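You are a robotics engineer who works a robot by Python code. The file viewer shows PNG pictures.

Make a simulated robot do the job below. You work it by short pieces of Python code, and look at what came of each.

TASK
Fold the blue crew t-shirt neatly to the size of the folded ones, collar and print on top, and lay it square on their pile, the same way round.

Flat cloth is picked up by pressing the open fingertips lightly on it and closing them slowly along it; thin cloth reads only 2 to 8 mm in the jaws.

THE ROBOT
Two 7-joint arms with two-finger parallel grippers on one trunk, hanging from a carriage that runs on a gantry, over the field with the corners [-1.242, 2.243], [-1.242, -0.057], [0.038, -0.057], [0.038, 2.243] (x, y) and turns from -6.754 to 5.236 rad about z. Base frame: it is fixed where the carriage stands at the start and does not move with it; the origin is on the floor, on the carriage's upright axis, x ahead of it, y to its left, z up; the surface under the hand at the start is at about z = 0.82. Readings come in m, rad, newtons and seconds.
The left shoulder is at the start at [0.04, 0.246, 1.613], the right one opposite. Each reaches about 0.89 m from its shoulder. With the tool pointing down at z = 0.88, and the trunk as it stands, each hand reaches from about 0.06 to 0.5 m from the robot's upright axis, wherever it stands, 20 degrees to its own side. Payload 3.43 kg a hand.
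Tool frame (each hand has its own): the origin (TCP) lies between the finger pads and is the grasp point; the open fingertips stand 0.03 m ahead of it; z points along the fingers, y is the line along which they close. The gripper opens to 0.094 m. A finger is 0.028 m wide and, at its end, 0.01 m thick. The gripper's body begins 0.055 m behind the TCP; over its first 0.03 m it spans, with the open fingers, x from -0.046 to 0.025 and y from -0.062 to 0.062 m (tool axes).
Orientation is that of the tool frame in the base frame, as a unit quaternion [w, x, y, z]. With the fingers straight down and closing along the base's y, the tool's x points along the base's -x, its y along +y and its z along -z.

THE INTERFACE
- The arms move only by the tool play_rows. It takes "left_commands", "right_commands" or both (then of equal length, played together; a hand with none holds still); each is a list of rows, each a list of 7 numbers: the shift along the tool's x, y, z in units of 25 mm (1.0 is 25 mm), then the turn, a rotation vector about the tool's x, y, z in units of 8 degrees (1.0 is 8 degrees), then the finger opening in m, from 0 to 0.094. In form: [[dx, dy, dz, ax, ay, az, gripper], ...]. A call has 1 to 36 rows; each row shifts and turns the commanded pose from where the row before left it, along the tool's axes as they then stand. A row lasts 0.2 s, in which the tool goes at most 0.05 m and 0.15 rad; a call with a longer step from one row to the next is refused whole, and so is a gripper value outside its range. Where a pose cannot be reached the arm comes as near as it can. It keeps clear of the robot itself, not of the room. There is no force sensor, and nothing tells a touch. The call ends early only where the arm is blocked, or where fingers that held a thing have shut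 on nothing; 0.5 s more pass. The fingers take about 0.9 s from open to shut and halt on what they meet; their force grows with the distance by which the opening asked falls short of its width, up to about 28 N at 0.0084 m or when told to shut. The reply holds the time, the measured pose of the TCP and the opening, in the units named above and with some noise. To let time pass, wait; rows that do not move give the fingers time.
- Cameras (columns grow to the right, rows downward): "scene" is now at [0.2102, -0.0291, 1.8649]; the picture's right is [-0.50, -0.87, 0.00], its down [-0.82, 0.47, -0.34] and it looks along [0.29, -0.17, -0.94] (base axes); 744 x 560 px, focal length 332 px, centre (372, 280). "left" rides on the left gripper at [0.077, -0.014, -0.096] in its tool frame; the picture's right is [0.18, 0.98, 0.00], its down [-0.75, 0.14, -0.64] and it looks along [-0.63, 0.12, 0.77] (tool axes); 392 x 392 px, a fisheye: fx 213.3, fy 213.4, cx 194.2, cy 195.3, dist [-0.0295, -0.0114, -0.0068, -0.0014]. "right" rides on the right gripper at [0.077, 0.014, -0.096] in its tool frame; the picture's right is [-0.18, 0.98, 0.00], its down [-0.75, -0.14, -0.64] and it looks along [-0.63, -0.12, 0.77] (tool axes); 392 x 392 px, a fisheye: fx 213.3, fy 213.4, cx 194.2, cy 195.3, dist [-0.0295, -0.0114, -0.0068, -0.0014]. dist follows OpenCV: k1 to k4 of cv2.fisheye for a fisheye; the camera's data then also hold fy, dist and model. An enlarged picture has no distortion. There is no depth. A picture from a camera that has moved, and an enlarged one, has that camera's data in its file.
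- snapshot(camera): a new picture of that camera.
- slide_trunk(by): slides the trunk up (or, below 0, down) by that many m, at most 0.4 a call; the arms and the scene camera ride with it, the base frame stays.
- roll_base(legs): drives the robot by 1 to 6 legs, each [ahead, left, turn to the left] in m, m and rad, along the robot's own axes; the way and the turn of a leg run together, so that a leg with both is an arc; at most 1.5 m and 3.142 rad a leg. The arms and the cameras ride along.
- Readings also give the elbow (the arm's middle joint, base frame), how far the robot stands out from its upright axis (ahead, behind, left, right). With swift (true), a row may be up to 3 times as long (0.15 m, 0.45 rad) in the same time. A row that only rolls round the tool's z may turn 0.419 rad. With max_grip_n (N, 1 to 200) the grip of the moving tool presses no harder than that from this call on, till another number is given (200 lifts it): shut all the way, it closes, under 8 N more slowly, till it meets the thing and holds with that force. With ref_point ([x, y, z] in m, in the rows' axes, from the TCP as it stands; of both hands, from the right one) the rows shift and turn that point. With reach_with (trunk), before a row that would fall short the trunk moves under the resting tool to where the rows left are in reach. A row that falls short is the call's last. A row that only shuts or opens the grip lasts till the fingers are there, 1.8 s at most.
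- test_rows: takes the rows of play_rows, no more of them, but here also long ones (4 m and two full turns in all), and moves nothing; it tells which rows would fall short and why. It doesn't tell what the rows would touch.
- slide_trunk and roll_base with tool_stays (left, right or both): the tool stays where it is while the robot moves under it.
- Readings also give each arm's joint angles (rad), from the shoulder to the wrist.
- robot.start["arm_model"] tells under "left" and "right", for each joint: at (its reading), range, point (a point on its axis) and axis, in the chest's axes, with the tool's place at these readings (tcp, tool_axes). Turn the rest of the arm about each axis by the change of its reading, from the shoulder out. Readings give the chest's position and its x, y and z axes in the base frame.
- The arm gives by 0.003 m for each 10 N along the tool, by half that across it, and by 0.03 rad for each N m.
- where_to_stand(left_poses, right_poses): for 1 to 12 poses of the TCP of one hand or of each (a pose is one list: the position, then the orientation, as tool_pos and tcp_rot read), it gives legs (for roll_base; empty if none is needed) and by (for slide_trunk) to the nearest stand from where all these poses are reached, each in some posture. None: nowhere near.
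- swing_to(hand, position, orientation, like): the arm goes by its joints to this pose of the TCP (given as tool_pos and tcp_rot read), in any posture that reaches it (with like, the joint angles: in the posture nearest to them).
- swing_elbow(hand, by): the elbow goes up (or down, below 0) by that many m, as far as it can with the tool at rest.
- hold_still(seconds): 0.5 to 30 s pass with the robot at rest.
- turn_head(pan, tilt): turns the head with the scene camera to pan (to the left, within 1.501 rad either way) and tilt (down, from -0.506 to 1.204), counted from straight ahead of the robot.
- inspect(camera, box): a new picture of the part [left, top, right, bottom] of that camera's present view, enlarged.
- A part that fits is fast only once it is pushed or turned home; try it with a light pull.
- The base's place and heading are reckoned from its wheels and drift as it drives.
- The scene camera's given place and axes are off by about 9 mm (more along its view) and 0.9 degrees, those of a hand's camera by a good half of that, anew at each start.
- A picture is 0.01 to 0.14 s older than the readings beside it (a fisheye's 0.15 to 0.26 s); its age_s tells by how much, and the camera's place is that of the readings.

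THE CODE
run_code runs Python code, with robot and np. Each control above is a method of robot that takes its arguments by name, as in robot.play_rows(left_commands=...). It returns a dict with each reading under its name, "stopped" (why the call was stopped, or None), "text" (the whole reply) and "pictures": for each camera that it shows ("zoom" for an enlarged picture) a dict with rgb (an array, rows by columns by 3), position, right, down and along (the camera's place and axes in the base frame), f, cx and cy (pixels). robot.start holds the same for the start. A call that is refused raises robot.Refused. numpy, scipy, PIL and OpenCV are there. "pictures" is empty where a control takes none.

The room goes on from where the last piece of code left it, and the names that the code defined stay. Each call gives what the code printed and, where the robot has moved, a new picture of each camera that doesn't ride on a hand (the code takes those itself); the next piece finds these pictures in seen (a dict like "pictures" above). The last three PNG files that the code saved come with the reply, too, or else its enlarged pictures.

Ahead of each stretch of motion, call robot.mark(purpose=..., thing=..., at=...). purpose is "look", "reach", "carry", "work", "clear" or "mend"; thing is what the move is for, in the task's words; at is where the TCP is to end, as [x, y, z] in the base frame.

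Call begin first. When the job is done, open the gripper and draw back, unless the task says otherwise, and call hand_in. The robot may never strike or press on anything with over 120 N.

Request:
begin()

```text
The code runs in /workdir/runs/start0.
t: 0.0
left_tool_pos: [0.4599, 0.0576, 1.1157]
left_tcp_rot: [0.001, 0.001, 1.0, 0.0]
left_opening: 0.094
left_joint angles: [0.182, -0.086, -0.398, 1.506, -0.058, -1.705, 0.463]
left_elbow: [0.129, 0.205, 1.288]
right_tool_pos: [0.5278, -0.2883, 1.147]
right_tcp_rot: [-0.001, -0.001, 1.0, 0.0]
right_opening: 0.094
right_joint angles: [0.297, 0.024, 0.084, 1.464, -0.007, -1.765, -0.082]
right_elbow: [0.169, -0.257, 1.299]
trunk travel left (down, up): [-0.766, 0.015]
robot x, y, heading: [0.0002, -0.001, -0.001]
stands out: [0.57, 0.09, 0.31, 0.35]
chest position: [0.0, 0.0, 1.6134]
chest axes: [[1.0, 0.0, 0.0], [0.0, 1.0, 0.0], [0.0, 0.0, 1.0]]
head pan, tilt: [-0.524, 1.229]
at 0 s; pictures: scene
```

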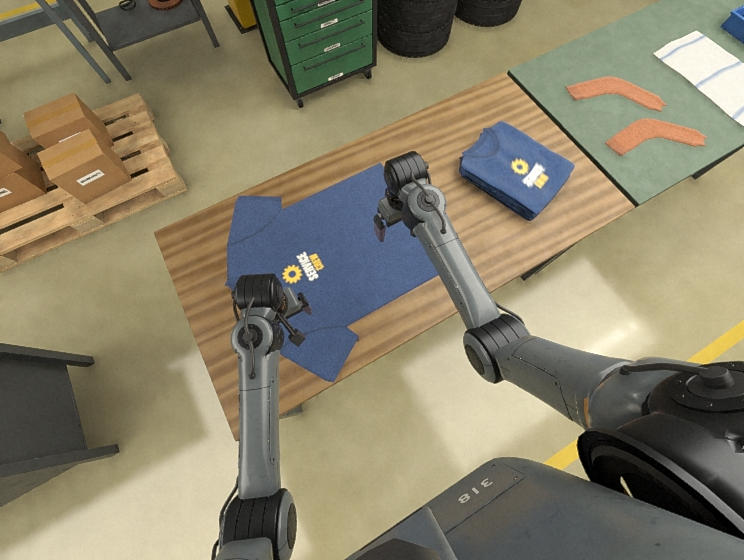

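```python
import json, pprint
s=robot.start
for k,v in s.items():
    if k not in('pictures','text'): print(k, v)
print({k:(v if k!='rgb' else v.shape) for k,v in s['pictures']['scene'].items()})
from PIL import Image
z1=robot.inspect(camera='scene',box=[200,140,460,400])
Image.fromarray(z1['pictures']['zoom']['rgb']).save('a.png')
z2=robot.inspect(camera='scene',box=[445,105,590,235])
Image.fromarray(z2['pictures']['zoom']['rgb']).save('b.png')
print({k:(v if k!='rgb' else v.shape) for k,v in z2['pictures']['zoom'].items()})
print(z2['text'])
```

```text
stopped None
t 0.0
left_tool_pos [0.4599, 0.0576, 1.1157]
left_tcp_rot [0.001, 0.001, 1.0, 0.0]
left_opening 0.094
left_joint angles [0.182, -0.086, -0.398, 1.506, -0.058, -1.705, 0.463]
left_elbow [0.129, 0.205, 1.288]
right_tool_pos [0.5278, -0.2883, 1.147]
right_tcp_rot [-0.001, -0.001, 1.0, 0.0]
right_opening 0.094
right_joint angles [0.297, 0.024, 0.084, 1.464, -0.007, -1.765, -0.082]
right_elbow [0.169, -0.257, 1.299]
trunk travel left (down, up) [-0.766, 0.015]
robot x, y, heading [0.0002, -0.001, -0.001]
stands out [0.57, 0.09, 0.31, 0.35]
chest position [0.0, 0.0, 1.6134]
chest axes [[1.0, 0.0, 0.0], [0.0, 1.0, 0.0], [0.0, 0.0, 1.0]]
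head pan, tilt [-0.524, 1.229]
arm_model {'left': {'at': [0.18134, -0.08587, -0.39846, 1.50674, -0.0576, -1.70606, 0.46269], 'range': [[-1.15192, 2.96706], [-0.40143, 2.56563], [-2.56563, 2.56563], [0.03491, 2.51327], [-1.46608, 1.46608], [-2.00713, 2.00713], [-3.00197, 3.00197]], 'point': [[0.04, 0.1732, 0.0], [0.04, 0.2462, 0.0], [0.0583, 0.2375, -0.0996], [0.129, 0.205, -0.3258], [0.3905, 0.0924, -0.3183], [0.4597, 0.0577, -0.3077], [0.4598, 0.0577, -0.3627]], 'axis': [[0.0, -1.0, 0.0], [0.9836, 0.0, 0.1804], [-0.1797, 0.0858, 0.98], [-0.396, -0.9182, 0.0078], [-0.1216, 0.0608, 0.9907], [-0.4477, -0.8942, -0.0001], [-0.0011, 0.0005, 1.0]], 'slides': [False, False, False, False, False, False, False], 'tcp': [0.4599, 0.0576, -0.4977], 'tool_axes': [[-1.0, 0.0015, -0.0011], [0.0015, 1.0, -0.0005], [0.0011, -0.0005, -1.0]]}, 'right': {'at': [0.29706, 0.02496, 0.08378, 1.46485, -0.00611, -1.76453, -0.08255], 'range': [[-1.15192, 2.96706], [-0.40143, 2.56563], [-2.56563, 2.56563], [0.03491, 2.51327], [-1.46608, 1.46608], [-2.00713, 2.00713], [-3.00197, 3.00197]], 'point': [[0.04, -0.1732, 0.0], [0.04, -0.2462, 0.0], [0.0697, -0.2487, -0.0971], [0.1689, -0.2572, -0.3147], [0.4516, -0.282, -0.2913], [0.5281, -0.2882, -0.2763], [0.528, -0.2882, -0.3313]], 'axis': [[0.0, -1.0, 0.0], [-0.9562, 0.0, -0.2927], [0.2927, -0.0249, -0.9559], [-0.0872, -0.9962, -0.0008], [0.1904, -0.0159, -0.9816], [-0.0812, -0.9967, 0.0004], [-0.0015, -0.0003, -1.0]], 'slides': [False, False, False, False, False, False, False], 'tcp': [0.5278, -0.2883, -0.4663], 'tool_axes': [[-1.0, -0.0012, 0.0015], [-0.0012, 1.0, -0.0003], [-0.0015, -0.0003, -1.0]]}}
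{'position': array([ 0.2102, -0.0291,  1.8649]), 'right': array([-0.5005, -0.8657,  0.    ]), 'down': array([-0.8156,  0.4715, -0.3353]), 'along': array([ 0.2903, -0.1678, -0.9421]), 'f': 331.8, 'cx': 372.0, 'cy': 280.0, 'age_s': 0.094, 'rgb': (560, 744, 3)}
{'position': array([ 0.2102, -0.0291,  1.8649]), 'right': array([-0.5005, -0.8657,  0.    ]), 'down': array([-0.8156,  0.4715, -0.3353]), 'along': array([ 0.2903, -0.1678, -0.9421]), 'f': 1429.1, 'cx': -254.8, 'cy': 753.8, 'age_s': 0.094, 'rgb': (560, 744, 3)}
4.31 times; it has an f, cx and cy of its own
at 0 s; pictures: a.png, b.png
```

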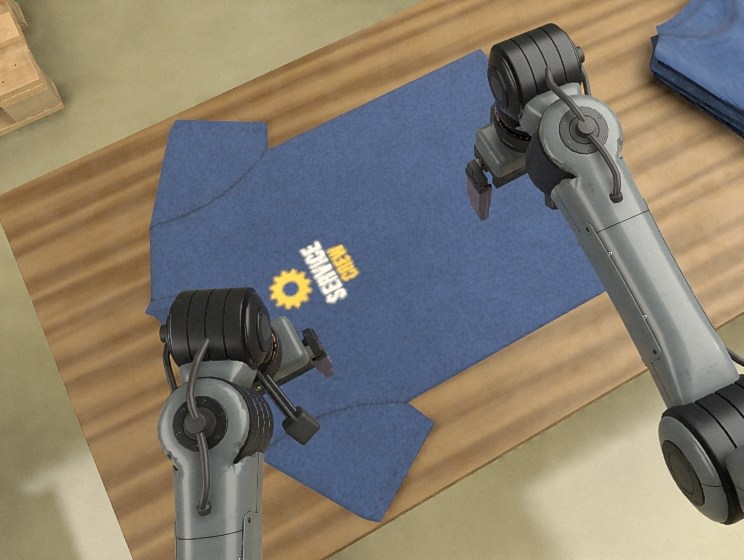

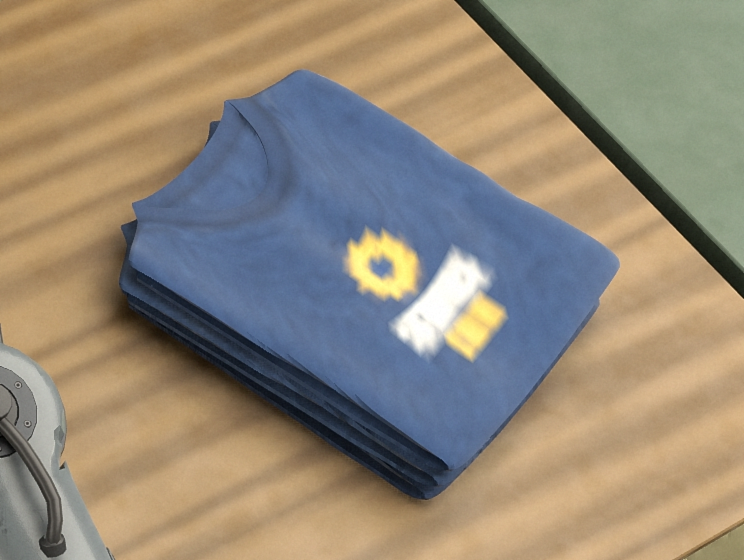

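```python
import cv2
from PIL import ImageDraw
def proj(p,P):
    P=np.asarray(P,float); d=P-np.array(p['position'])
    x=d@np.array(p['right']); y=d@np.array(p['down']); z=d@np.array(p['along'])
    if p.get('dist') is not None and p.get('model','')!='pinhole' and np.any(p.get('dist')):
        a=x/z;b=y/z; r=np.hypot(x,y); th=np.arctan2(r,z); k=p['dist']
        td=th*(1+k[0]*th**2+k[1]*th**4+k[2]*th**6+k[3]*th**8)
        s=td/np.maximum(r,1e-9)
        return np.stack([p['cx']+p['f']*x*s,p['cy']+p.get('fy',p['f'])*y*s],-1)
    return np.stack([p['cx']+p['f']*x/z,p['cy']+p['f']*y/z],-1)
def ray(p,u,v):
    a=(u-p['cx'])/p['f']; b=(v-p['cy'])/p.get('fy',p['f'])
    if p.get('dist') is not None and np.any(p.get('dist')):
        k=p['dist']; td=np.hypot(a,b); th=td
        for _ in range(20): th=td/(1+k[0]*th**2+k[1]*th**4+k[2]*th**6+k[3]*th**8)
        d=np.array([a/td*np.sin(th),b/td*np.sin(th),np.cos(th)])
    else: d=np.array([a,b,1.])
    D=d[0]*np.array(p['right'])+d[1]*np.array(p['down'])+d[2]*np.array(p['along'])
    return D/np.linalg.norm(D)
def bp(p,u,v,z=0.82):
    D=ray(p,u,v); o=np.array(p['position']); return o+D*(z-o[2])/D[2]
def top(p,xr=(0.1,1.0),yr=(-1.1,0.5),z=0.82,res=0.0015,grid=0.1,name=None):
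    # picture: up = +x, left = +y
    xs=np.arange(xr[1],xr[0],-res); ys=np.arange(yr[1],yr[0],-res)
    X,Y=np.meshgrid(xs,ys,indexing='ij')
    uv=proj(p,np.stack([X,Y,np.full_like(X,z)],-1)).astype(np.float32)
    im=cv2.remap(np.ascontiguousarray(p['rgb']),uv[...,0],uv[...,1],cv2.INTER_CUBIC)
    raw=im.copy()
    if grid:
        ov=im.copy()
        for x in np.arange(np.ceil(xr[0]/grid)*grid,xr[1],grid):
            r=int(round((xr[1]-x)/res)); cv2.line(ov,(0,r),(im.shape[1],r),(255,255,255),1); cv2.putText(im,'%.2f'%x,(2,r-2),0,0.4,(255,0,0),1);cv2.putText(ov,'%.2f'%x,(2,r-2),0,0.4,(255,0,0),1)
        for y in np.arange(np.ceil(yr[0]/grid)*grid,yr[1],grid):
            c=int(round((yr[1]-y)/res)); cv2.line(ov,(c,0),(c,im.shape[0]),(255,255,255),1); cv2.putText(im,'%.2f'%y,(c+2,12),0,0.4,(255,0,0),1);cv2.putText(ov,'%.2f'%y,(c+2,12),0,0.4,(255,0,0),1)
        im=cv2.addWeighted(im,0.7,ov,0.3,0)
    if name: Image.fromarray(im).save(name)
    return raw
sc=robot.snapshot(camera='scene')['pictures']['scene']
top(sc,name='a.png')
L=robot.snapshot(camera='left')['pictures']['left']; R=robot.snapshot(camera='right')['pictures']['right']
print({k:(v if k!='rgb' else v.shape) for k,v in L.items()})
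Image.fromarray(np.hstack([L['rgb'],R['rgb']])).resize((1568,784),Image.LANCZOS).save('b.png')
```

```text
{'position': array([0.3828, 0.0436, 1.2122]), 'right': array([-1.832e-01,  9.831e-01, -4.000e-04]), 'down': array([0.7524, 0.1405, 0.6435]), 'along': array([ 0.6326,  0.1177, -0.7655]), 'f': 213.3, 'cx': 194.2, 'cy': 195.3, 'fy': 213.4, 'dist': array([-0.0295, -0.0114, -0.0068, -0.0014]), 'model': 'fisheye', 'age_s': 0.219, 'rgb': (392, 392, 3)}
at 0 s; pictures: a.png, b.png
```

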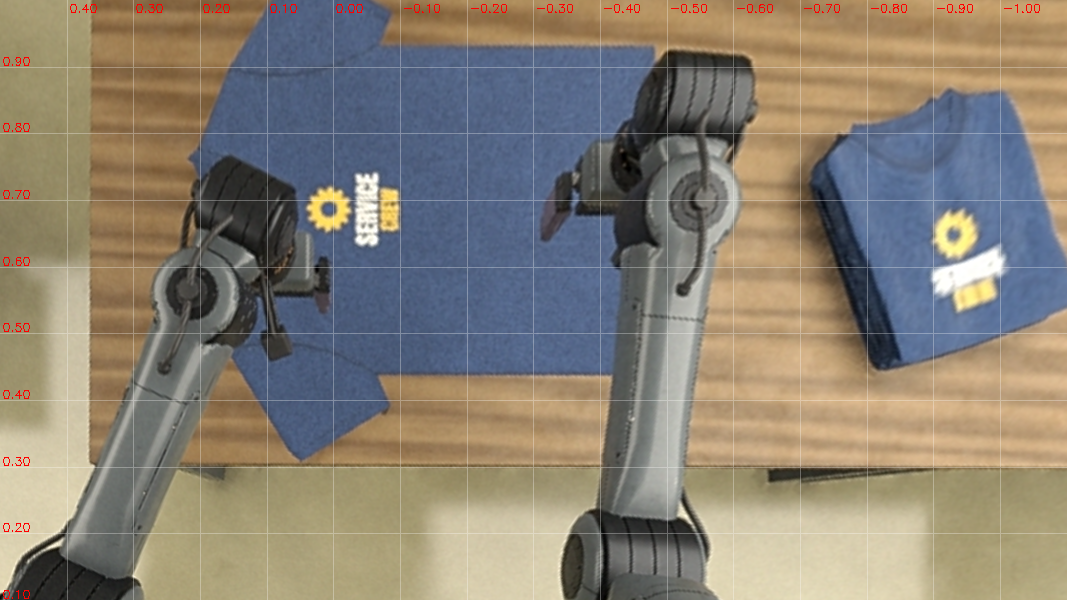

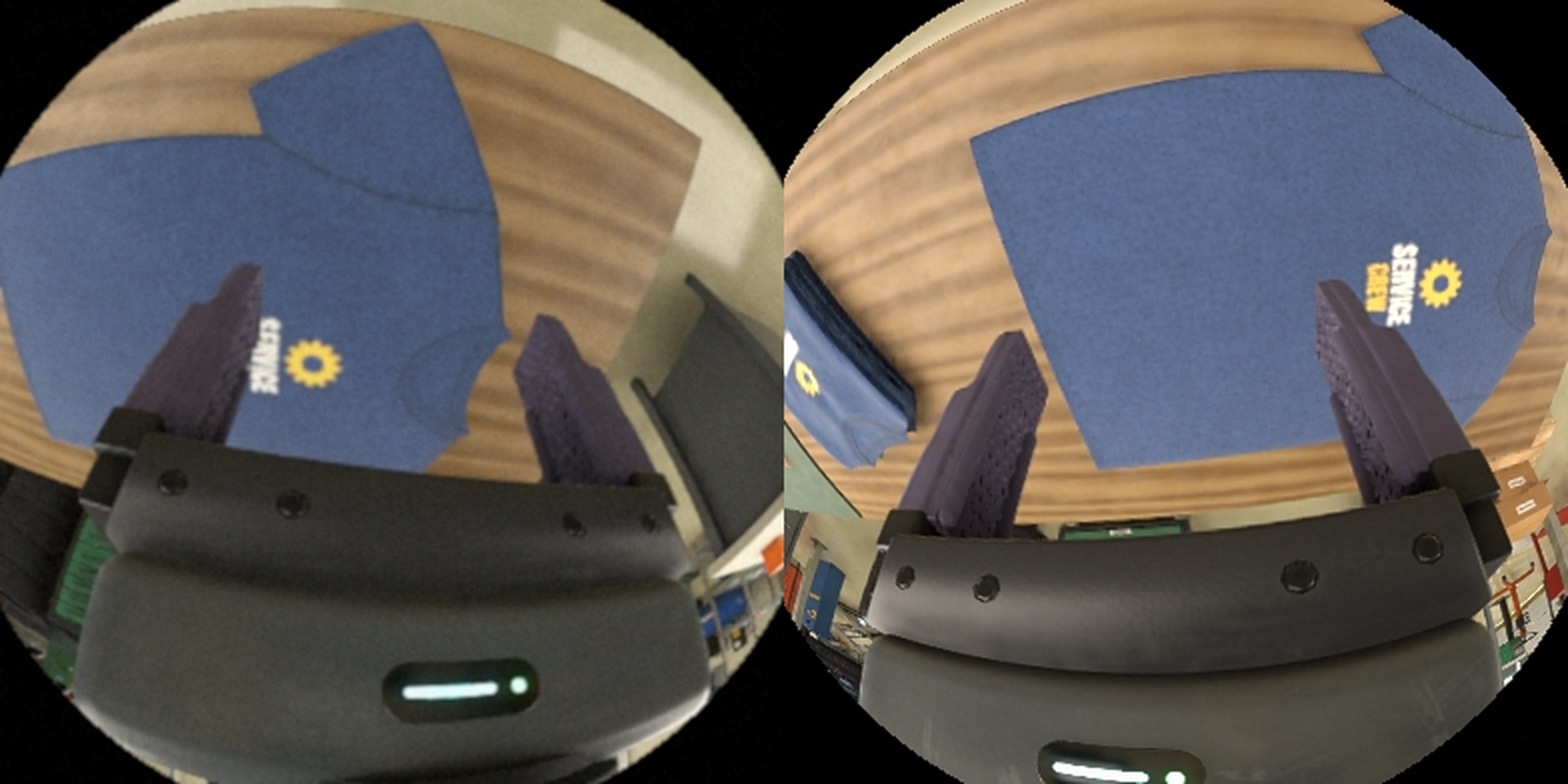

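```python
top(sc,xr=(0.2,1.2),yr=(-1.25,0.45),res=0.0015,name='a.png')
top(L,xr=(0.2,1.2),yr=(-1.25,0.45),res=0.0015,name='b.png')
top(R,xr=(0.2,1.2),yr=(-1.25,0.45),res=0.0015,name='c.png')
```

```text
at 0 s; pictures: a.png, b.png, c.png
```

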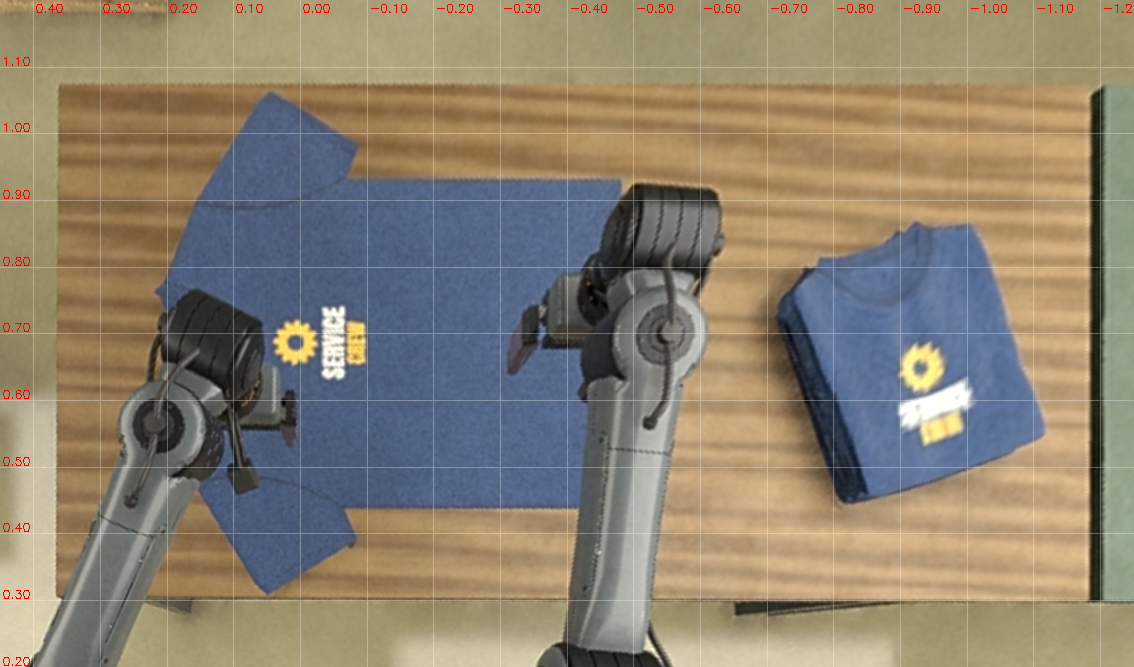

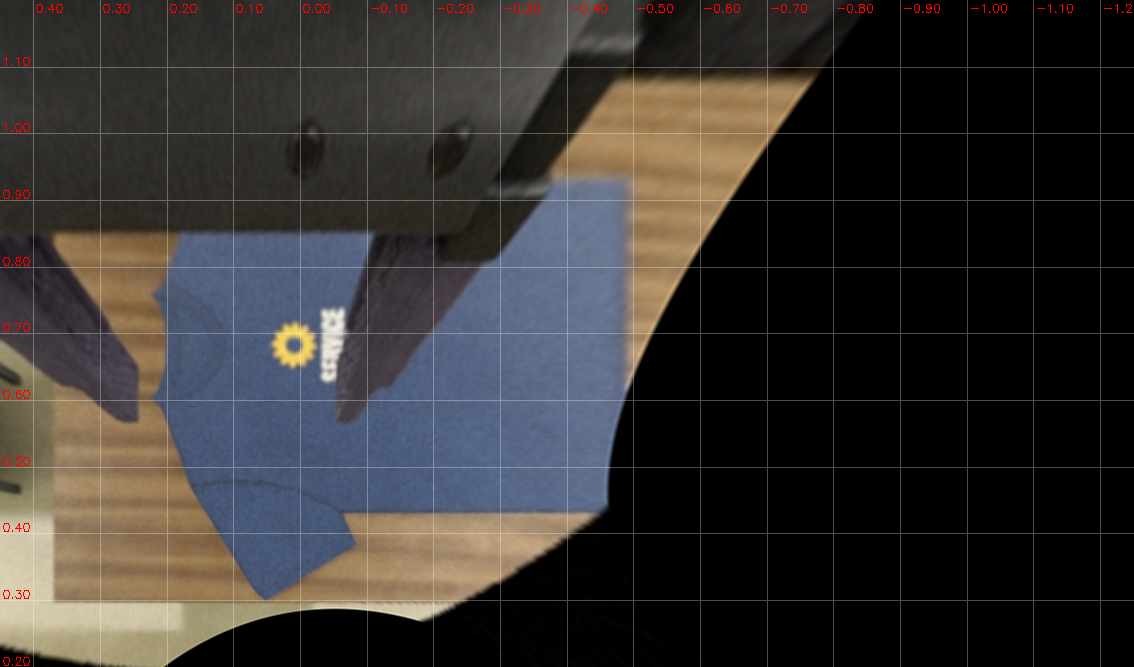

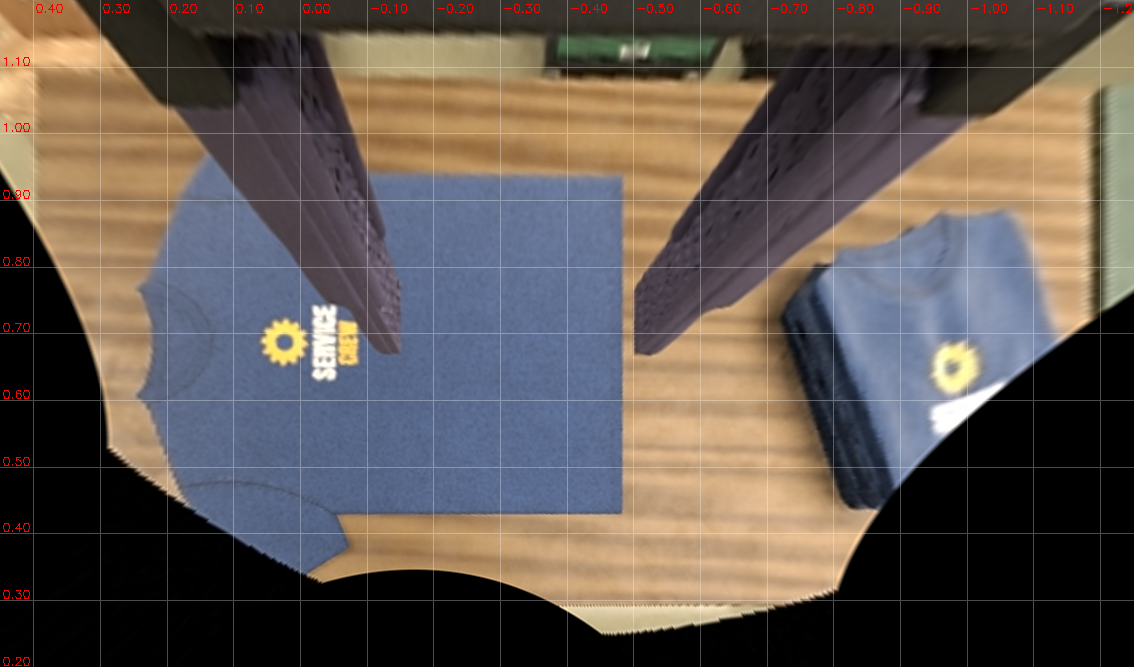

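```python
from scipy.spatial.transform import Rotation as Rot
def q2R(q): return Rot.from_quat([q[1],q[2],q[3],q[0]]).as_matrix()
def R2q(R):
    q=Rot.from_matrix(R).as_quat(); return [float(q[3]),float(q[0]),float(q[1]),float(q[2])]
R0=np.diag([-1.,1,-1])
def Rz(a): return Rot.from_euler('z',a,degrees=True).as_matrix()
def Ry(a): return Rot.from_euler('y',a,degrees=True).as_matrix()
def Rx(a): return Rot.from_euler('x',a,degrees=True).as_matrix()
def ori(yaw,tilt=0): return Rz(yaw)@Ry(-tilt)@R0   # fingers lean outward (toward yaw direction) by tilt
def pose(p,R): return [float(v) for v in p]+R2q(R)
tests={'pile centre vert':([0.63,-0.88,0.92],ori(-55,0)),'pile centre 45':([0.63,-0.88,0.92],ori(-55,45)),'pile far right 0':([0.83,-0.97,0.92],ori(-50,0)),'pile far right 80':([0.83,-0.97,0.92],ori(-50,80)),'near right 60':([0.52,-1.03,0.92],ori(-60,60)),'far sleeve':([1.04,0.04,0.85],ori(0,30))}
for k,(p,Rr) in tests.items():
    try:
        r=robot.where_to_stand(right_poses=[pose(p,Rr)]); print(k,r['text'])
    except Exception as e: print(k,'ERR',e)
try:
    r=robot.where_to_stand(left_poses=[pose([0.44,-0.79,0.92],ori(-60,50))],right_poses=[pose([0.52,-1.03,0.92],ori(-60,50))]); print(r)
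except Exception as e: print('ERR',e)
```

```text
pile centre vert legs: None
by: None
pile centre 45 legs: [[0.0353, -0.0571, 0.0], [0.0, 0.0, 0.262]]
by: -0.5
pile far right 0 legs: None
by: None
pile far right 80 legs: None
by: None
near right 60 legs: None
by: None
far sleeve legs: [[0.0353, 0.0, 0.0], [0.0, 0.0, 1.571]]
by: -0.6
{'stopped': None, 'text': 'legs: None\nby: None', 'legs': None, 'by': None, 'pictures': {}}
at 0 s; pictures: scene
```

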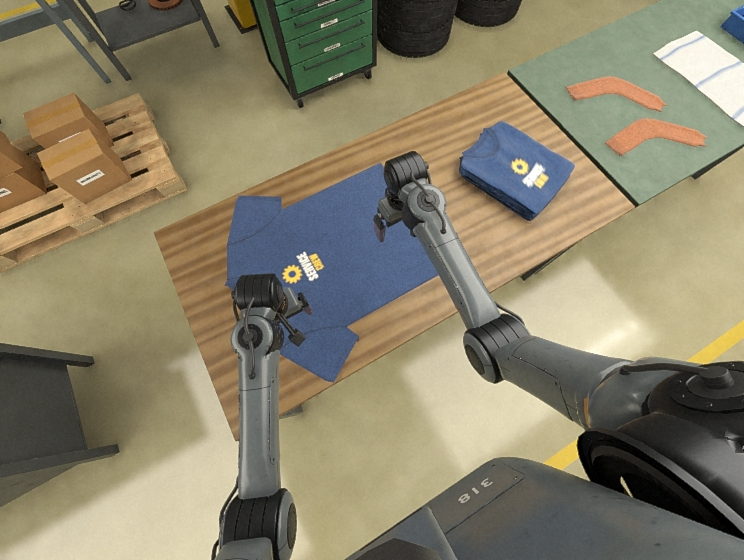

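```python
import os, shutil
print(os.cpu_count())
zR=robot.inspect(camera='right',box=[0,110,130,250])['pictures']['zoom']
Image.fromarray(zR['rgb']).save('a.png')
print({k:(v if k!='rgb' else v.shape) for k,v in zR.items()})
zP=z2['pictures']['zoom']
top(zP,xr=(0.38,0.9),yr=(-1.13,-0.62),z=0.88,res=0.0006,grid=0.05,name='b.png')
top(zR,xr=(0.38,0.9),yr=(-1.13,-0.62),z=0.88,res=0.0006,grid=0.05,name='c.png')
```

```text
2
{'position': array([ 0.4507, -0.2733,  1.2436]), 'right': array([0.1822, 0.9832, 0.    ]), 'down': array([ 0.7543, -0.1398,  0.6414]), 'along': array([ 0.6307, -0.1168, -0.7672]), 'f': 299.6, 'cx': 485.3, 'cy': 240.1, 'age_s': 0.18, 'rgb': (392, 392, 3)}
at 0 s; pictures: a.png, b.png, c.png
```

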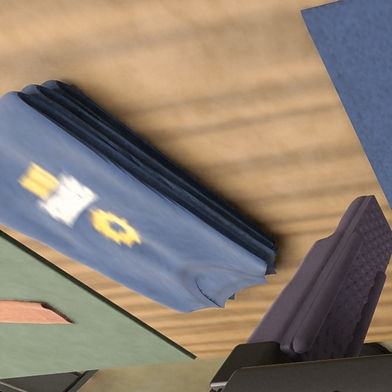

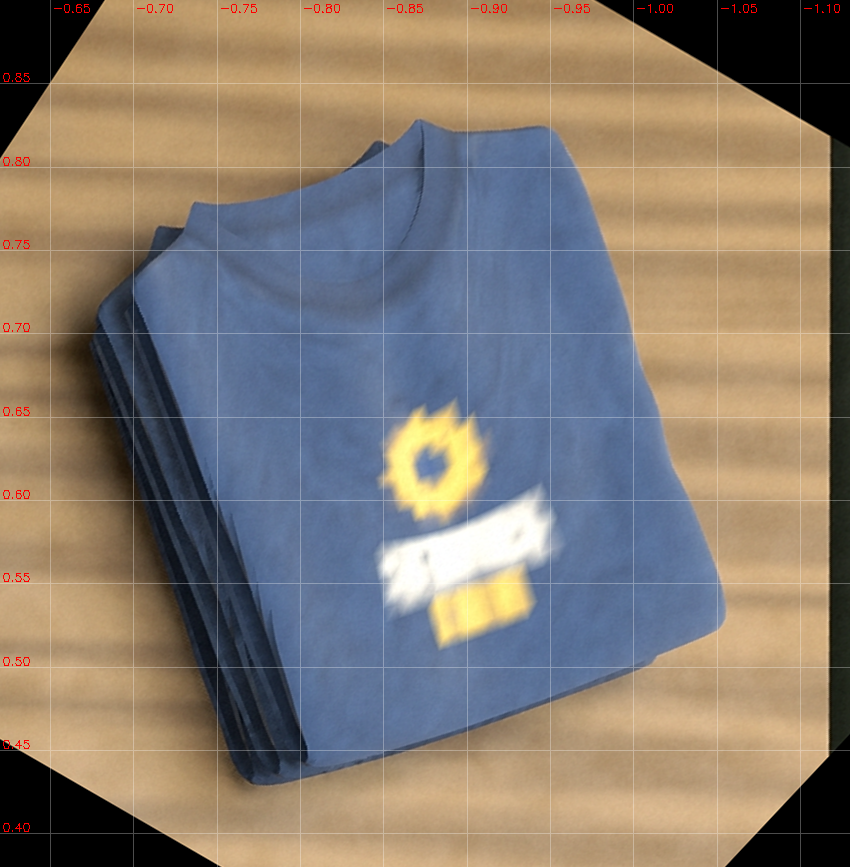

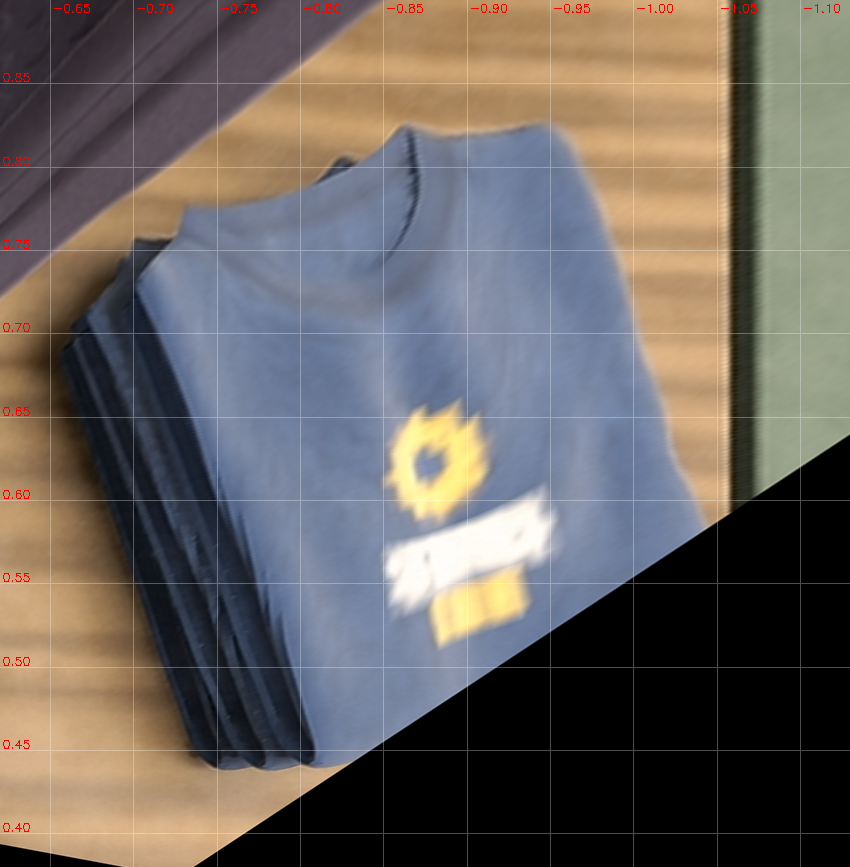

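```python
print(shutil.which('gcc'), shutil.which('cc'))
from scipy.optimize import least_squares
zS=z1['pictures']['zoom']
XR=(0.26,1.10);YR=(-0.54,0.42);RES=0.001
for p,n in((zS,'a.png'),(L,'b.png'),(R,'c.png')):
    top(p,xr=XR,yr=YR,z=0.823,res=RES,grid=0.05,name=n)
```

```text
None None
at 0 s; pictures: a.png, b.png, c.png
```

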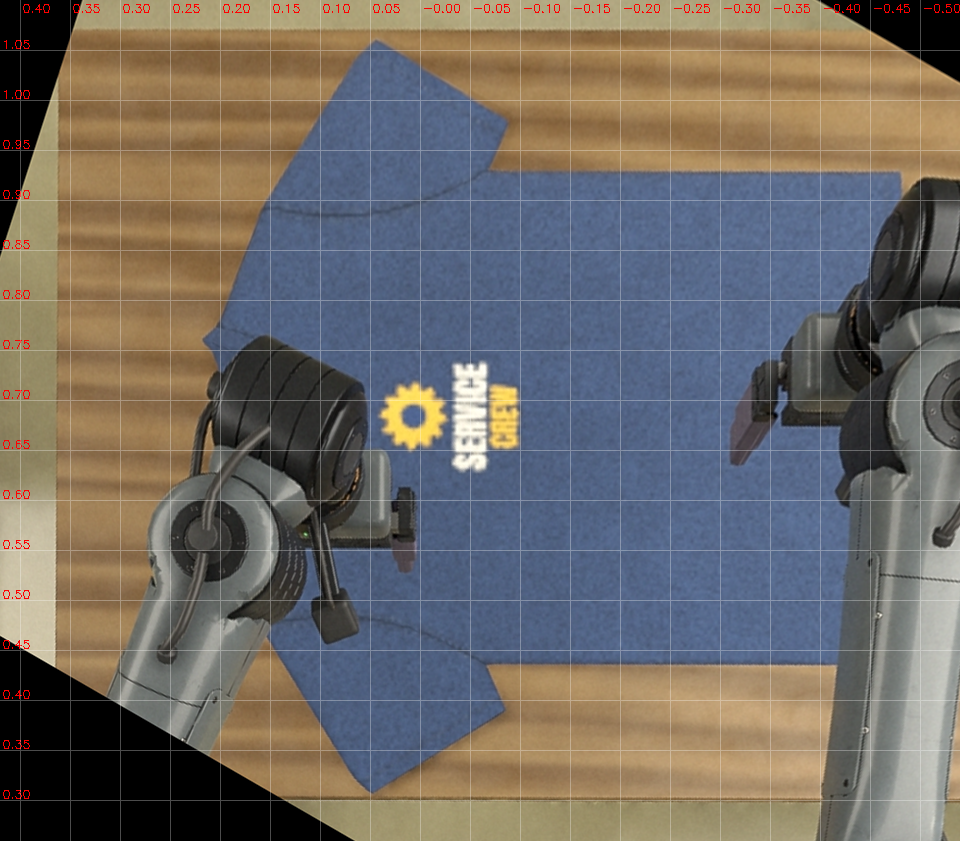

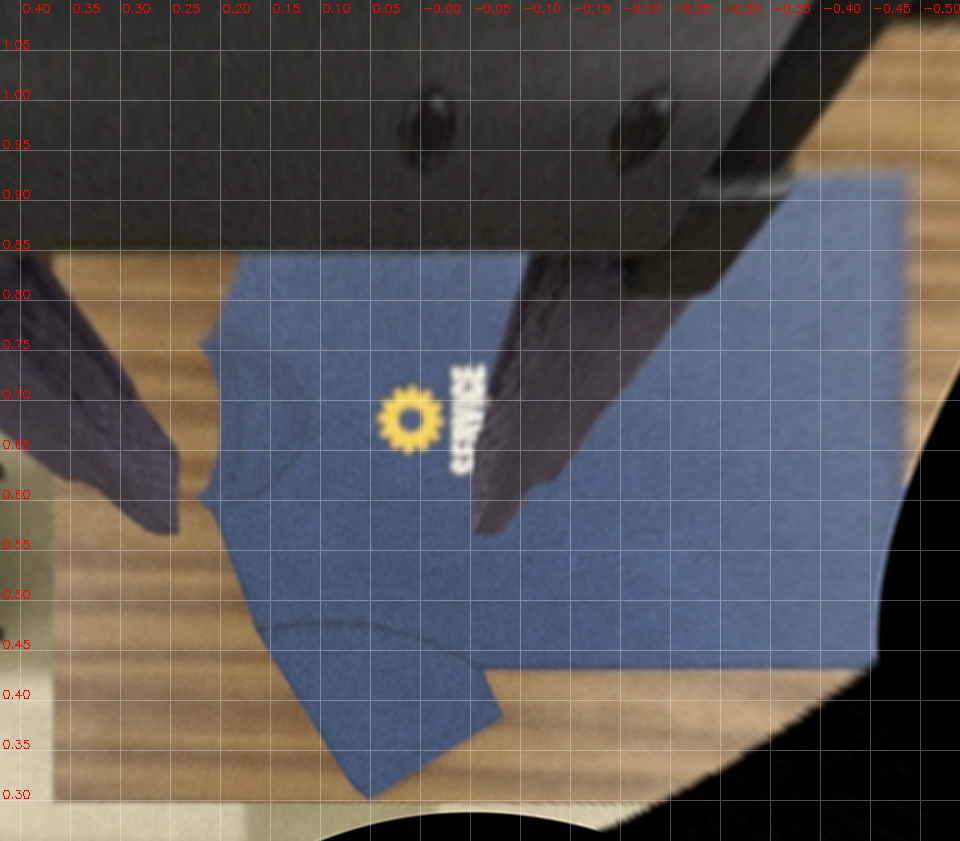

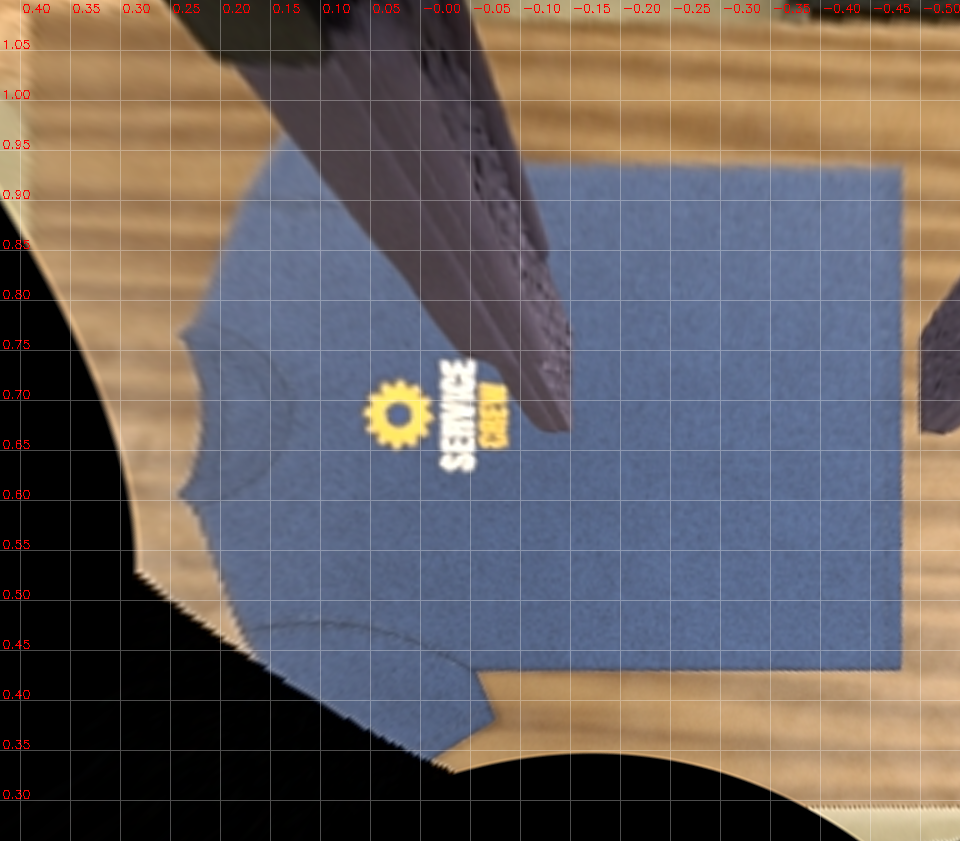

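```python
def tv(c,r,xr=XR,yr=YR,res=RES,z=0.823): return np.array([xr[1]-r*res,yr[1]-c*res,z])
F={'gear':{'S':(413,416),'L':(410,419),'R':(398,414)},'ctf':{'S':(202,340),'L':(199,344),'R':(178,335)},'ctn':{'L':(199,497),'R':(178,494)},
'apn':{'S':(486,664),'L':(484,668),'R':(476,670)},'cuffn':{'S':(505,710),'L':(503,715),'R':(495,720)},'tipn':{'S':(372,794),'L':(369,799)},
'hemf':{'S':(901,172),'L':(908,172),'R':(902,169)},'s1':{'S':(454,470),'L':(451,474),'R':(441,471)},'s2':{'S':(454,364),'L':(451,366),'R':(441,360)},
'hemn':{'R':(902,670)},'tipf':{'S':(376,40)},'cufff':{'S':(508,122)},'apf':{'S':(488,171)},'shf':{'S':(262,209)},'shn':{'L':(259,630)}}
FP={'pg':{'S':(433,464),'R':(432,464)},'pcl':{'S':(194,203),'R':(185,206)},'pcr':{'S':(418,120),'R':(405,125)},'pw':{'S':(441,648),'R':(439,647)}}
cams={'S':sc,'L':L,'R':R}
obs=[]
for k,d in F.items():
    for c,(u,v) in d.items():
        D=tv(u,v)-cams[c]['position']; obs.append((k,c,D/np.linalg.norm(D)))
for k,d in FP.items():
    for c,(u,v) in d.items():
        D=tv(u,v,(0.38,0.9),(-1.13,-0.62),0.0006,0.88)-cams[c]['position']; obs.append((k,c,D/np.linalg.norm(D)))
names=list(F); pn=list(FP)
def unpack(x):
    cp={c:(x[6*i:6*i+3],x[6*i+3:6*i+6]) for i,c in enumerate('SLR')}; z=x[18]
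    P={k:np.array([x[19+2*i],x[20+2*i],z]) for i,k in enumerate(names)}
    o=19+2*len(names)
    for i,k in enumerate(pn): P[k]=x[o+3*i:o+3*i+3]
    return cp,z,P
def resid(x,zs=0.004):
    cp,z,P=unpack(x); r=[]
    for k,c,D in obs:
        d=P[k]-cams[c]['position']-cp[c][0]; d/=np.linalg.norm(d)
        r+=list((Rot.from_rotvec(cp[c][1]).apply(D)-d)/(0.001 if c=='S' else 0.002))
    for c in 'SLR':
        s_=1 if c=='S' else 0.55
        r+=list(cp[c][0]/(0.006*s_))+list(cp[c][1]/(np.radians(0.55)*s_))
    r.append((z-0.824)/zs)
    return np.array(r)
x0=np.r_[np.zeros(18),0.823,np.concatenate([tv(*list(F[k].values())[0])[:2] for k in names]),np.concatenate([tv(*FP[k]['S'],(0.38,0.9),(-1.13,-0.62),0.0006,0.88) for k in pn])]
np.set_printoptions(precision=4,suppress=True,linewidth=160)
for zs in (1,0.004):
    so=least_squares(resid,x0,args=(zs,)); cp,z,P=unpack(so.x)
    cov=np.linalg.inv(so.jac.T@so.jac)
    print('z',z,np.sqrt(cov[18,18]),'cost',so.cost)
    for c in cp: print(c,cp[c][0],np.degrees(cp[c][1]))
for k in P: print(k,P[k])
def axes(p): return np.array([p['right'],p['down'],p['along']]).T
CORR={}
for c,n in zip('SLR',('scene','left','right')):
    A=axes(cams[c]); CORR[n]=(A.T@cp[c][0],A.T@cp[c][1])
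def fix(p,n):
    p=dict(p); A=axes(p); p['position']=np.array(p['position'])+A@CORR[n][0]
    A2=Rot.from_rotvec(A@CORR[n][1]).as_matrix()@A
    p['right'],p['down'],p['along']=A2.T; return p
AM=robot.start['arm_model']
def fk(h,q,full=False):
    m=AM[h]; Rm=np.eye(3); t=np.zeros(3); pts=[];ax=[]
    for i in range(7):
        a=np.array(m['axis'][i]); a=a/np.linalg.norm(a); p=np.array(m['point'][i])
        pts.append(Rm@p+t); ax.append(Rm@a)
        th=q[i]-m['at'][i]; K=np.array([[0,-a[2],a[1]],[a[2],0,-a[0]],[-a[1],a[0],0]])
        Ri=np.eye(3)+np.sin(th)*K+(1-np.cos(th))*K@K
        t=t+Rm@(p-Ri@p); Rm=Rm@Ri
    P_=Rm@np.array(m['tcp'])+t; Rt=Rm@np.array(m['tool_axes']).T
    return (P_,Rt,np.array(pts),np.array(ax)) if full else (P_,Rt)
print(fk('right',[0,0,0,0,0,0,0],True))
```

```text
z 0.8317417075136874 0.004661831332654383 cost 9.368243507608145
S [-0.0012  0.0019  0.0041] [-0.0135  0.1397  0.0596]
L [ 0.0001 -0.0029  0.0044] [ 0.2228 -0.0013  0.0854]
R [ 0.0003  0.0024 -0.0056] [-0.4059 -0.059  -0.1232]
z 0.8272801657802733 0.003037729626787701 cost 10.162155165658621
S [-0.0026  0.0024  0.0066] [-0.0179  0.1313  0.0626]
L [ 0.0001 -0.0021  0.0028] [0.2349 0.022  0.088 ]
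R [ 0.0007  0.0013 -0.0071] [-0.4326 -0.0495 -0.1265]
gear [0.6798 0.01   0.8273]
ctf [0.7553 0.2209 0.8273]
ctn [0.6023 0.2207 0.8273]
apn [ 0.4319 -0.064   0.8273]
cuffn [ 0.3847 -0.0828  0.8273]
tipn [0.3012 0.0504 0.8273]
hemf [ 0.9226 -0.4799  0.8273]
s1 [ 0.6252 -0.031   0.8273]
s2 [ 0.7322 -0.031   0.8273]
hemn [ 0.4311 -0.4788  0.8273]
tipf [1.0552 0.047  0.8273]
cufff [ 0.9735 -0.0851  0.8273]
apf [ 0.9245 -0.0652  0.8273]
shf [0.8863 0.1609 0.8273]
shn [0.4695 0.1604 0.8273]
pg [ 0.6231 -0.888   0.8734]
pcl [ 0.7863 -0.7481  0.8651]
pcr [ 0.8364 -0.8844  0.8662]
pw [ 0.5121 -0.8951  0.8714]
(array([ 0.0401, -0.2461, -0.8901]), array([[-1.    , -0.    ,  0.0001],
       [-0.    ,  1.    ,  0.0001],
       [-0.0001,  0.0001, -1.    ]]), array([[ 0.04  , -0.1732,  0.    ],
       [ 0.04  , -0.2462,  0.    ],
       [ 0.04  , -0.2462, -0.1016],
       [ 0.0712, -0.2461, -0.3388],
       [ 0.04  , -0.2461, -0.6218],
       [ 0.0401, -0.2461, -0.7001],
       [ 0.0401, -0.2461, -0.7551]]), array([[ 0.    , -1.    ,  0.    ],
       [-1.    ,  0.    ,  0.    ],
       [ 0.0001,  0.0001, -1.    ],
       [ 0.0001, -1.    , -0.0001],
       [-1.    , -0.0001, -0.0001],
       [ 0.0001, -1.    , -0.0001],
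       [ 0.0001,  0.0001, -1.    ]]))
at 0 s; pictures: none, as the robot has not moved
```

```python
LIM=np.array(AM['left']['range'])
def ik(h,p,Rt,base=(0.038,-0.057,0.0),zc=1.4,q0=None,w=0.02,it=150,marg=0.03):
    Rb=Rz(np.degrees(base[2])); pl=Rb.T@(np.array(p)-np.array([base[0],base[1],zc])); Rl=Rb.T@Rt
    q=np.array(AM[h]['at'] if q0 is None else q0,float)
    for _ in range(it):
        P_,R_,pts,ax=fk(h,q,True)
        e=np.r_[pl-P_,0.3*Rot.from_matrix(Rl@R_.T).as_rotvec()]
        if np.linalg.norm(e)<2e-4: break
        J=np.vstack([np.cross(ax,P_-pts).T,0.3*ax.T])
        fr=np.ones(7,bool)
        for _ in range(3):
            Jf=J*fr; dq=Jf.T@np.linalg.solve(Jf@Jf.T+w**2*np.eye(6),e)
            bad=((q<=LIM[:,0]+marg+1e-6)&(dq<0))|((q>=LIM[:,1]-marg-1e-6)&(dq>0))
            if not bad.any(): break
            fr&=~bad
        dq*=min(1,0.3/np.abs(dq).max()); q=np.clip(q+dq,LIM[:,0]+marg,LIM[:,1]-marg)
    el=Rb@pts[3]+np.array([base[0],base[1],zc])
    return q,np.linalg.norm(e),el
def og(h,tilt=0): return Ry(-tilt)@Rz(-90 if h=='left' else 90)@R0   # closing along x; tilt>0: fingers point to +x
Y={'left':0.158,'right':-0.457}
keys=[(0.543,0.85,0),(0.65,1.11,0),(0.5,0.96,25),(0.36,0.85,45),(0.635,0.85,0),(0.39,1.11,20),(0.64,0.86,-10)]
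for zc in (1.33,1.38,1.43):
    print('zc',zc)
    for h in ('left','right'):
        q=None
        for x,z,t in keys:
            q,e,el=ik(h,[x,Y[h],z],og(h,t),zc=zc,q0=q); print(' ',h,x,z,t,'err %.4f'%e,np.round(q,2),np.round(el,2))
```

```text
zc 1.33
  left 0.543 0.85 0 err 0.0000 [ 0.28 -0.11  0.2   1.45 -0.84 -1.78 -0.9 ] [0.2  0.16 1.01]
  left 0.65 1.11 0 err 0.0634 [ 0.77 -0.03 -0.07  1.34  0.07 -1.98 -1.57] [0.34 0.16 1.11]
  left 0.5 0.96 25 err 0.0000 [-0.05  0.09 -0.15  2.12  0.1  -1.63 -1.49] [0.09 0.21 0.99]
  left 0.36 0.85 45 err 0.0000 [-0.64  0.39 -0.4   2.18  0.45 -0.7  -1.43] [-0.09  0.31  1.06]
  left 0.635 0.85 0 err 0.0000 [ 0.52 -0.02 -0.03  1.1  -0.12 -1.62 -1.42] [0.27 0.18 1.05]
  left 0.39 1.11 20 err 0.0635 [-0.07  0.06 -0.13  2.48  0.   -1.98 -1.43] [0.08 0.21 0.99]
  left 0.64 0.86 -10 err 0.0001 [ 0.67 -0.04 -0.04  0.88  0.03 -1.73 -1.54] [0.31 0.18 1.08]
  right 0.543 0.85 0 err 0.0001 [ 0.35  0.06  0.51  1.36 -0.76 -1.74 -1.32] [ 0.22 -0.34  1.02]
  right 0.65 1.11 0 err 0.0495 [ 0.83  0.21  0.12  1.22  0.13 -1.98 -1.93] [ 0.35 -0.37  1.13]
  right 0.5 0.96 25 err 0.0001 [ 0.12 -0.16  0.5   2.03  0.18 -1.67 -2.27] [ 0.14 -0.26  1.  ]
  right 0.36 0.85 45 err 0.1201 [-0.08 -0.37  0.55  2.2   0.79 -1.52 -2.97] [ 0.08 -0.2   1.01]
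  right 0.635 0.85 0 err 0.0000 [ 0.65  0.11  0.17  0.89  0.65 -1.54 -2.41] [ 0.31 -0.34  1.08]
  right 0.39 1.11 20 err 0.0593 [ 0.05 -0.21  0.58  2.48  0.   -1.98 -2.19] [ 0.12 -0.25  1.  ]
  right 0.64 0.86 -10 err 0.0000 [ 0.75  0.2   0.16  0.72 -0.11 -1.66 -1.72] [ 0.33 -0.37  1.11]
zc 1.38
  left 0.543 0.85 0 err 0.0000 [ 0.29  0.    0.08  1.3  -0.86 -1.6  -0.79] [0.2  0.19 1.06]
  left 0.65 1.11 0 err 0.0351 [ 0.7  -0.06  0.02  1.35 -0.14 -1.98 -1.42] [0.32 0.18 1.14]
  left 0.5 0.96 25 err 0.0000 [-0.1   0.07 -0.09  2.03 -0.17 -1.48 -1.28] [0.07 0.21 1.04]
  left 0.36 0.85 45 err 0.0000 [-0.55  0.48 -0.51  2.02  0.49 -0.61 -1.29] [-0.06  0.33  1.1 ]
  left 0.635 0.85 0 err 0.0000 [ 0.56  0.01 -0.05  0.91 -0.31 -1.46 -1.23] [0.28 0.19 1.11]
  left 0.39 1.11 20 err 0.0262 [-0.14  0.08 -0.14  2.48  0.   -1.98 -1.42] [0.06 0.21 1.04]
  left 0.64 0.86 -10 err 0.0001 [ 0.72 -0.04 -0.03  0.66  0.03 -1.56 -1.54] [0.32 0.17 1.15]
  right 0.543 0.85 0 err 0.0000 [ 0.32  0.15  0.4   1.21 -0.76 -1.56 -1.24] [ 0.21 -0.37  1.07]
  right 0.65 1.11 0 err 0.0221 [ 0.76  0.18  0.19  1.24 -0.   -1.98 -1.83] [ 0.33 -0.37  1.16]
  right 0.5 0.96 25 err 0.0000 [ 0.11 -0.24  0.61  1.93 -0.03 -1.53 -2.19] [ 0.14 -0.24  1.05]
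  right 0.36 0.85 45 err 0.0001 [-0.24 -0.36  1.03  1.87 -0.98 -0.7  -1.7 ] [ 0.02 -0.21  1.06]
  right 0.635 0.85 0 err 0.0002 [ 0.61  0.18  0.21  0.78 -0.18 -1.41 -1.67] [ 0.29 -0.37  1.13]
  right 0.39 1.11 20 err 0.0270 [ 0.03 -0.23  0.62  2.44  0.   -1.98 -2.22] [ 0.11 -0.24  1.05]
  right 0.64 0.86 -10 err 0.0001 [ 0.85  0.21  0.11  0.39 -0.07 -1.43 -1.74] [ 0.35 -0.38  1.19]
zc 1.43
  left 0.543 0.85 0 err 0.0000 [ 0.33  0.11 -0.1   1.13 -0.81 -1.39 -0.72] [0.22 0.22 1.12]
  left 0.65 1.11 0 err 0.0048 [ 0.65 -0.03 -0.04  1.33 -0.   -1.98 -1.52] [0.31 0.18 1.18]
  left 0.5 0.96 25 err 0.0000 [-0.13  0.09 -0.14  1.92  0.03 -1.34 -1.43] [0.06 0.21 1.09]
  left 0.36 0.85 45 err 0.0001 [-0.59  0.25 -0.33  1.85  0.31 -0.45 -1.4 ] [-0.08  0.26  1.14]
  left 0.635 0.85 0 err 0.0000 [ 0.61 -0.01 -0.07  0.68 -0.14 -1.29 -1.38] [0.3  0.18 1.17]
  left 0.39 1.11 20 err 0.0001 [-0.26 -0.07 -0.03  2.48 -0.24 -1.88 -1.36] [0.02 0.17 1.1 ]
  left 0.64 0.86 -10 err 0.0047 [ 0.91 -0.04 -0.02  0.18  0.   -1.25 -1.52] [0.36 0.17 1.25]
  right 0.543 0.85 0 err 0.0000 [ 0.33  0.24  0.25  1.03 -0.71 -1.36 -1.19] [ 0.21 -0.39  1.13]
  right 0.65 1.11 0 err 0.0002 [ 0.75  0.1   0.43  1.18 -0.58 -1.98 -1.41] [ 0.33 -0.35  1.2 ]
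  right 0.5 0.96 25 err 0.0000 [ 0.06 -0.11  0.68  1.78 -0.76 -1.36 -1.49] [ 0.12 -0.28  1.09]
  right 0.36 0.85 45 err 0.0001 [-0.37 -0.22  0.8   1.72 -0.75 -0.52 -1.7 ] [-0.02 -0.25  1.11]
  right 0.635 0.85 0 err 0.0001 [ 0.74  0.21  0.16  0.42 -0.12 -1.18 -1.72] [ 0.32 -0.38  1.21]
  right 0.39 1.11 20 err 0.0000 [ 0.13 -0.37  0.8   2.36 -0.25 -1.96 -2.2 ] [ 0.14 -0.2   1.11]
  right 0.64 0.86 -10 err 0.0217 [ 0.96  0.21  0.1   0.06  0.   -1.2  -1.8 ] [ 0.34 -0.37  1.22]
at 0 s; pictures: none, as the robot has not moved
```

```python
from scipy.spatial.transform import Slerp
from scipy.interpolate import PchipInterpolator
ST=dict(robot.start)
GR={'left':0.094,'right':0.094}
def upd(r,show=True):
    for k,v in r.items():
        if k not in('pictures','text'): ST[k]=v
    if show:
        print('t',r.get('t'),'stopped',r.get('stopped'))
        for h in('left','right'): print(' ',h,ST[h+'_tool_pos'],ST[h+'_tcp_rot'],ST[h+'_opening'],ST[h+'_joint angles'])
        print('  base',ST['robot x, y, heading'],'chest',ST['chest position'])
    return r
def cur(h):
    q=np.array(ST[h+'_tcp_rot'],float); return np.array(ST[h+'_tool_pos'],float),q2R(q/np.linalg.norm(q))
def rows(h,poses,start=None):
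    p,Rm=start if start else cur(h); out=[]
    for P_,R_,g in poses:
        d=Rm.T@(np.array(P_)-p)/0.025; a=np.degrees(Rot.from_matrix(Rm.T@R_).as_rotvec())/8
        out.append([float(v) for v in d]+[float(v) for v in a]+[float(g)]); p,Rm=np.array(P_,float),R_
    return out
def path(keys):
    # keys: (row index, pos, R, grip); the first has index 0 and is the start. Smooth, no overshoot.
    ts=[k[0] for k in keys]; t=np.arange(1,ts[-1]+1)
    Pp=PchipInterpolator(ts,np.array([k[1] for k in keys],float))(t)
    Rs=Slerp(ts,Rot.from_matrix(np.array([k[2] for k in keys])))(t).as_matrix()
    g=np.interp(t,ts,[k[3] for k in keys])
    return list(zip(Pp,Rs,g))
def here(h): return (0,)+cur(h)+(GR[h],)
def go(left=None,right=None,test=False,show=True,**kw):
    a={}
    if left is not None: a['left_commands']=rows('left',left)
    if right is not None: a['right_commands']=rows('right',right)
    for k,v in a.items():
        v=np.array(v); 
        if test: print(k,len(v),'max step %.3f m %.3f rad'%(np.linalg.norm(v[:,:3],axis=1).max()*0.025,np.radians(np.linalg.norm(v[:,3:6],axis=1).max()*8)))
    if test:
        r=robot.test_rows(**a); print(r['text']); return r
    r=robot.play_rows(**a,**kw); upd(r,show)
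    for h,pp in(('left',left),('right',right)):
        if pp is not None:
            GR[h]=pp[-1][2]; p,Rm=cur(h)
            print('  ',h,'off',p-np.array(pp[-1][0]),'deg %.2f'%np.degrees(Rot.from_matrix(Rm.T@pp[-1][1]).magnitude()))
    return r
def snap(n): return fix(robot.snapshot(camera=n)['pictures'][n],n)
def zoom(n,box): return fix(robot.inspect(camera=n,box=box)['pictures']['zoom'],n)
def hands(name='b.png'):
    global Lp,Rp
    Lp=snap('left');Rp=snap('right')
    Image.fromarray(np.hstack([Lp['rgb'],Rp['rgb']])).resize((1372,686),Image.LANCZOS).save(name)
SH='blue crew t-shirt'
robot.mark(purpose='reach',thing=SH,at=[0.543,0.158,0.85])
r=upd(robot.roll_base(legs=[[0.037,-0.055,0.0]])); print(r['text'])
r=upd(robot.slide_trunk(by=-0.195))
pl=path([here('left'),(13,[0.543,0.158,0.885],og('left'),0.066)])
pr=path([here('right'),(13,[0.543,-0.457,0.885],og('right'),0.066)])
go(pl,pr,test=True)
```

```text
t 1.3 stopped None
  left [0.4954, 0.0028, 1.1156] [0.001, 0.001, 1.0, 0.0] 0.094 [0.182, -0.086, -0.398, 1.506, -0.058, -1.707, 0.463]
  right [0.5632, -0.3431, 1.1469] [-0.001, -0.001, 1.0, 0.0] 0.094 [0.297, 0.024, 0.084, 1.464, -0.007, -1.765, -0.082]
  base [0.0349, -0.0568, -0.001] chest [0.0355, -0.0549, 1.6134]
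t: 1.3
left_tool_pos: [0.4954, 0.0028, 1.1156]
left_tcp_rot: [0.001, 0.001, 1.0, 0.0]
left_opening: 0.094
left_joint angles: [0.182, -0.086, -0.398, 1.506, -0.058, -1.707, 0.463]
left_elbow: [0.165, 0.15, 1.288]
right_tool_pos: [0.5632, -0.3431, 1.1469]
right_tcp_rot: [-0.001, -0.001, 1.0, 0.0]
right_opening: 0.094
right_joint angles: [0.297, 0.024, 0.084, 1.464, -0.007, -1.765, -0.082]
right_elbow: [0.204, -0.312, 1.299]
trunk travel left (down, up): [-0.766, 0.015]
robot x, y, heading: [0.0349, -0.0568, -0.001]
stands out: [0.57, 0.09, 0.31, 0.35]
chest position: [0.0355, -0.0549, 1.6134]
chest axes: [[1.0, -0.0001, -0.0001], [0.0001, 1.0, 0.0], [0.0001, 0.0, 1.0]]
head pan, tilt: [-0.524, 1.229]
t 4.3 stopped None
  left [0.4955, 0.0025, 0.9215] [0.001, 0.001, 1.0, 0.0] 0.094 [0.182, -0.086, -0.4, 1.51, -0.056, -1.709, 0.461]
  right [0.5634, -0.3433, 0.9527] [-0.001, -0.001, 1.0, 0.0] 0.094 [0.297, 0.024, 0.082, 1.468, -0.003, -1.766, -0.084]
  base [0.0351, -0.0571, -0.001] chest [0.0357, -0.0552, 1.4184]
left_commands 13 max step 0.013 m 0.121 rad
right_commands 13 max step 0.010 m 0.121 rad
every row is in reach
at 4 s; pictures: scene
```

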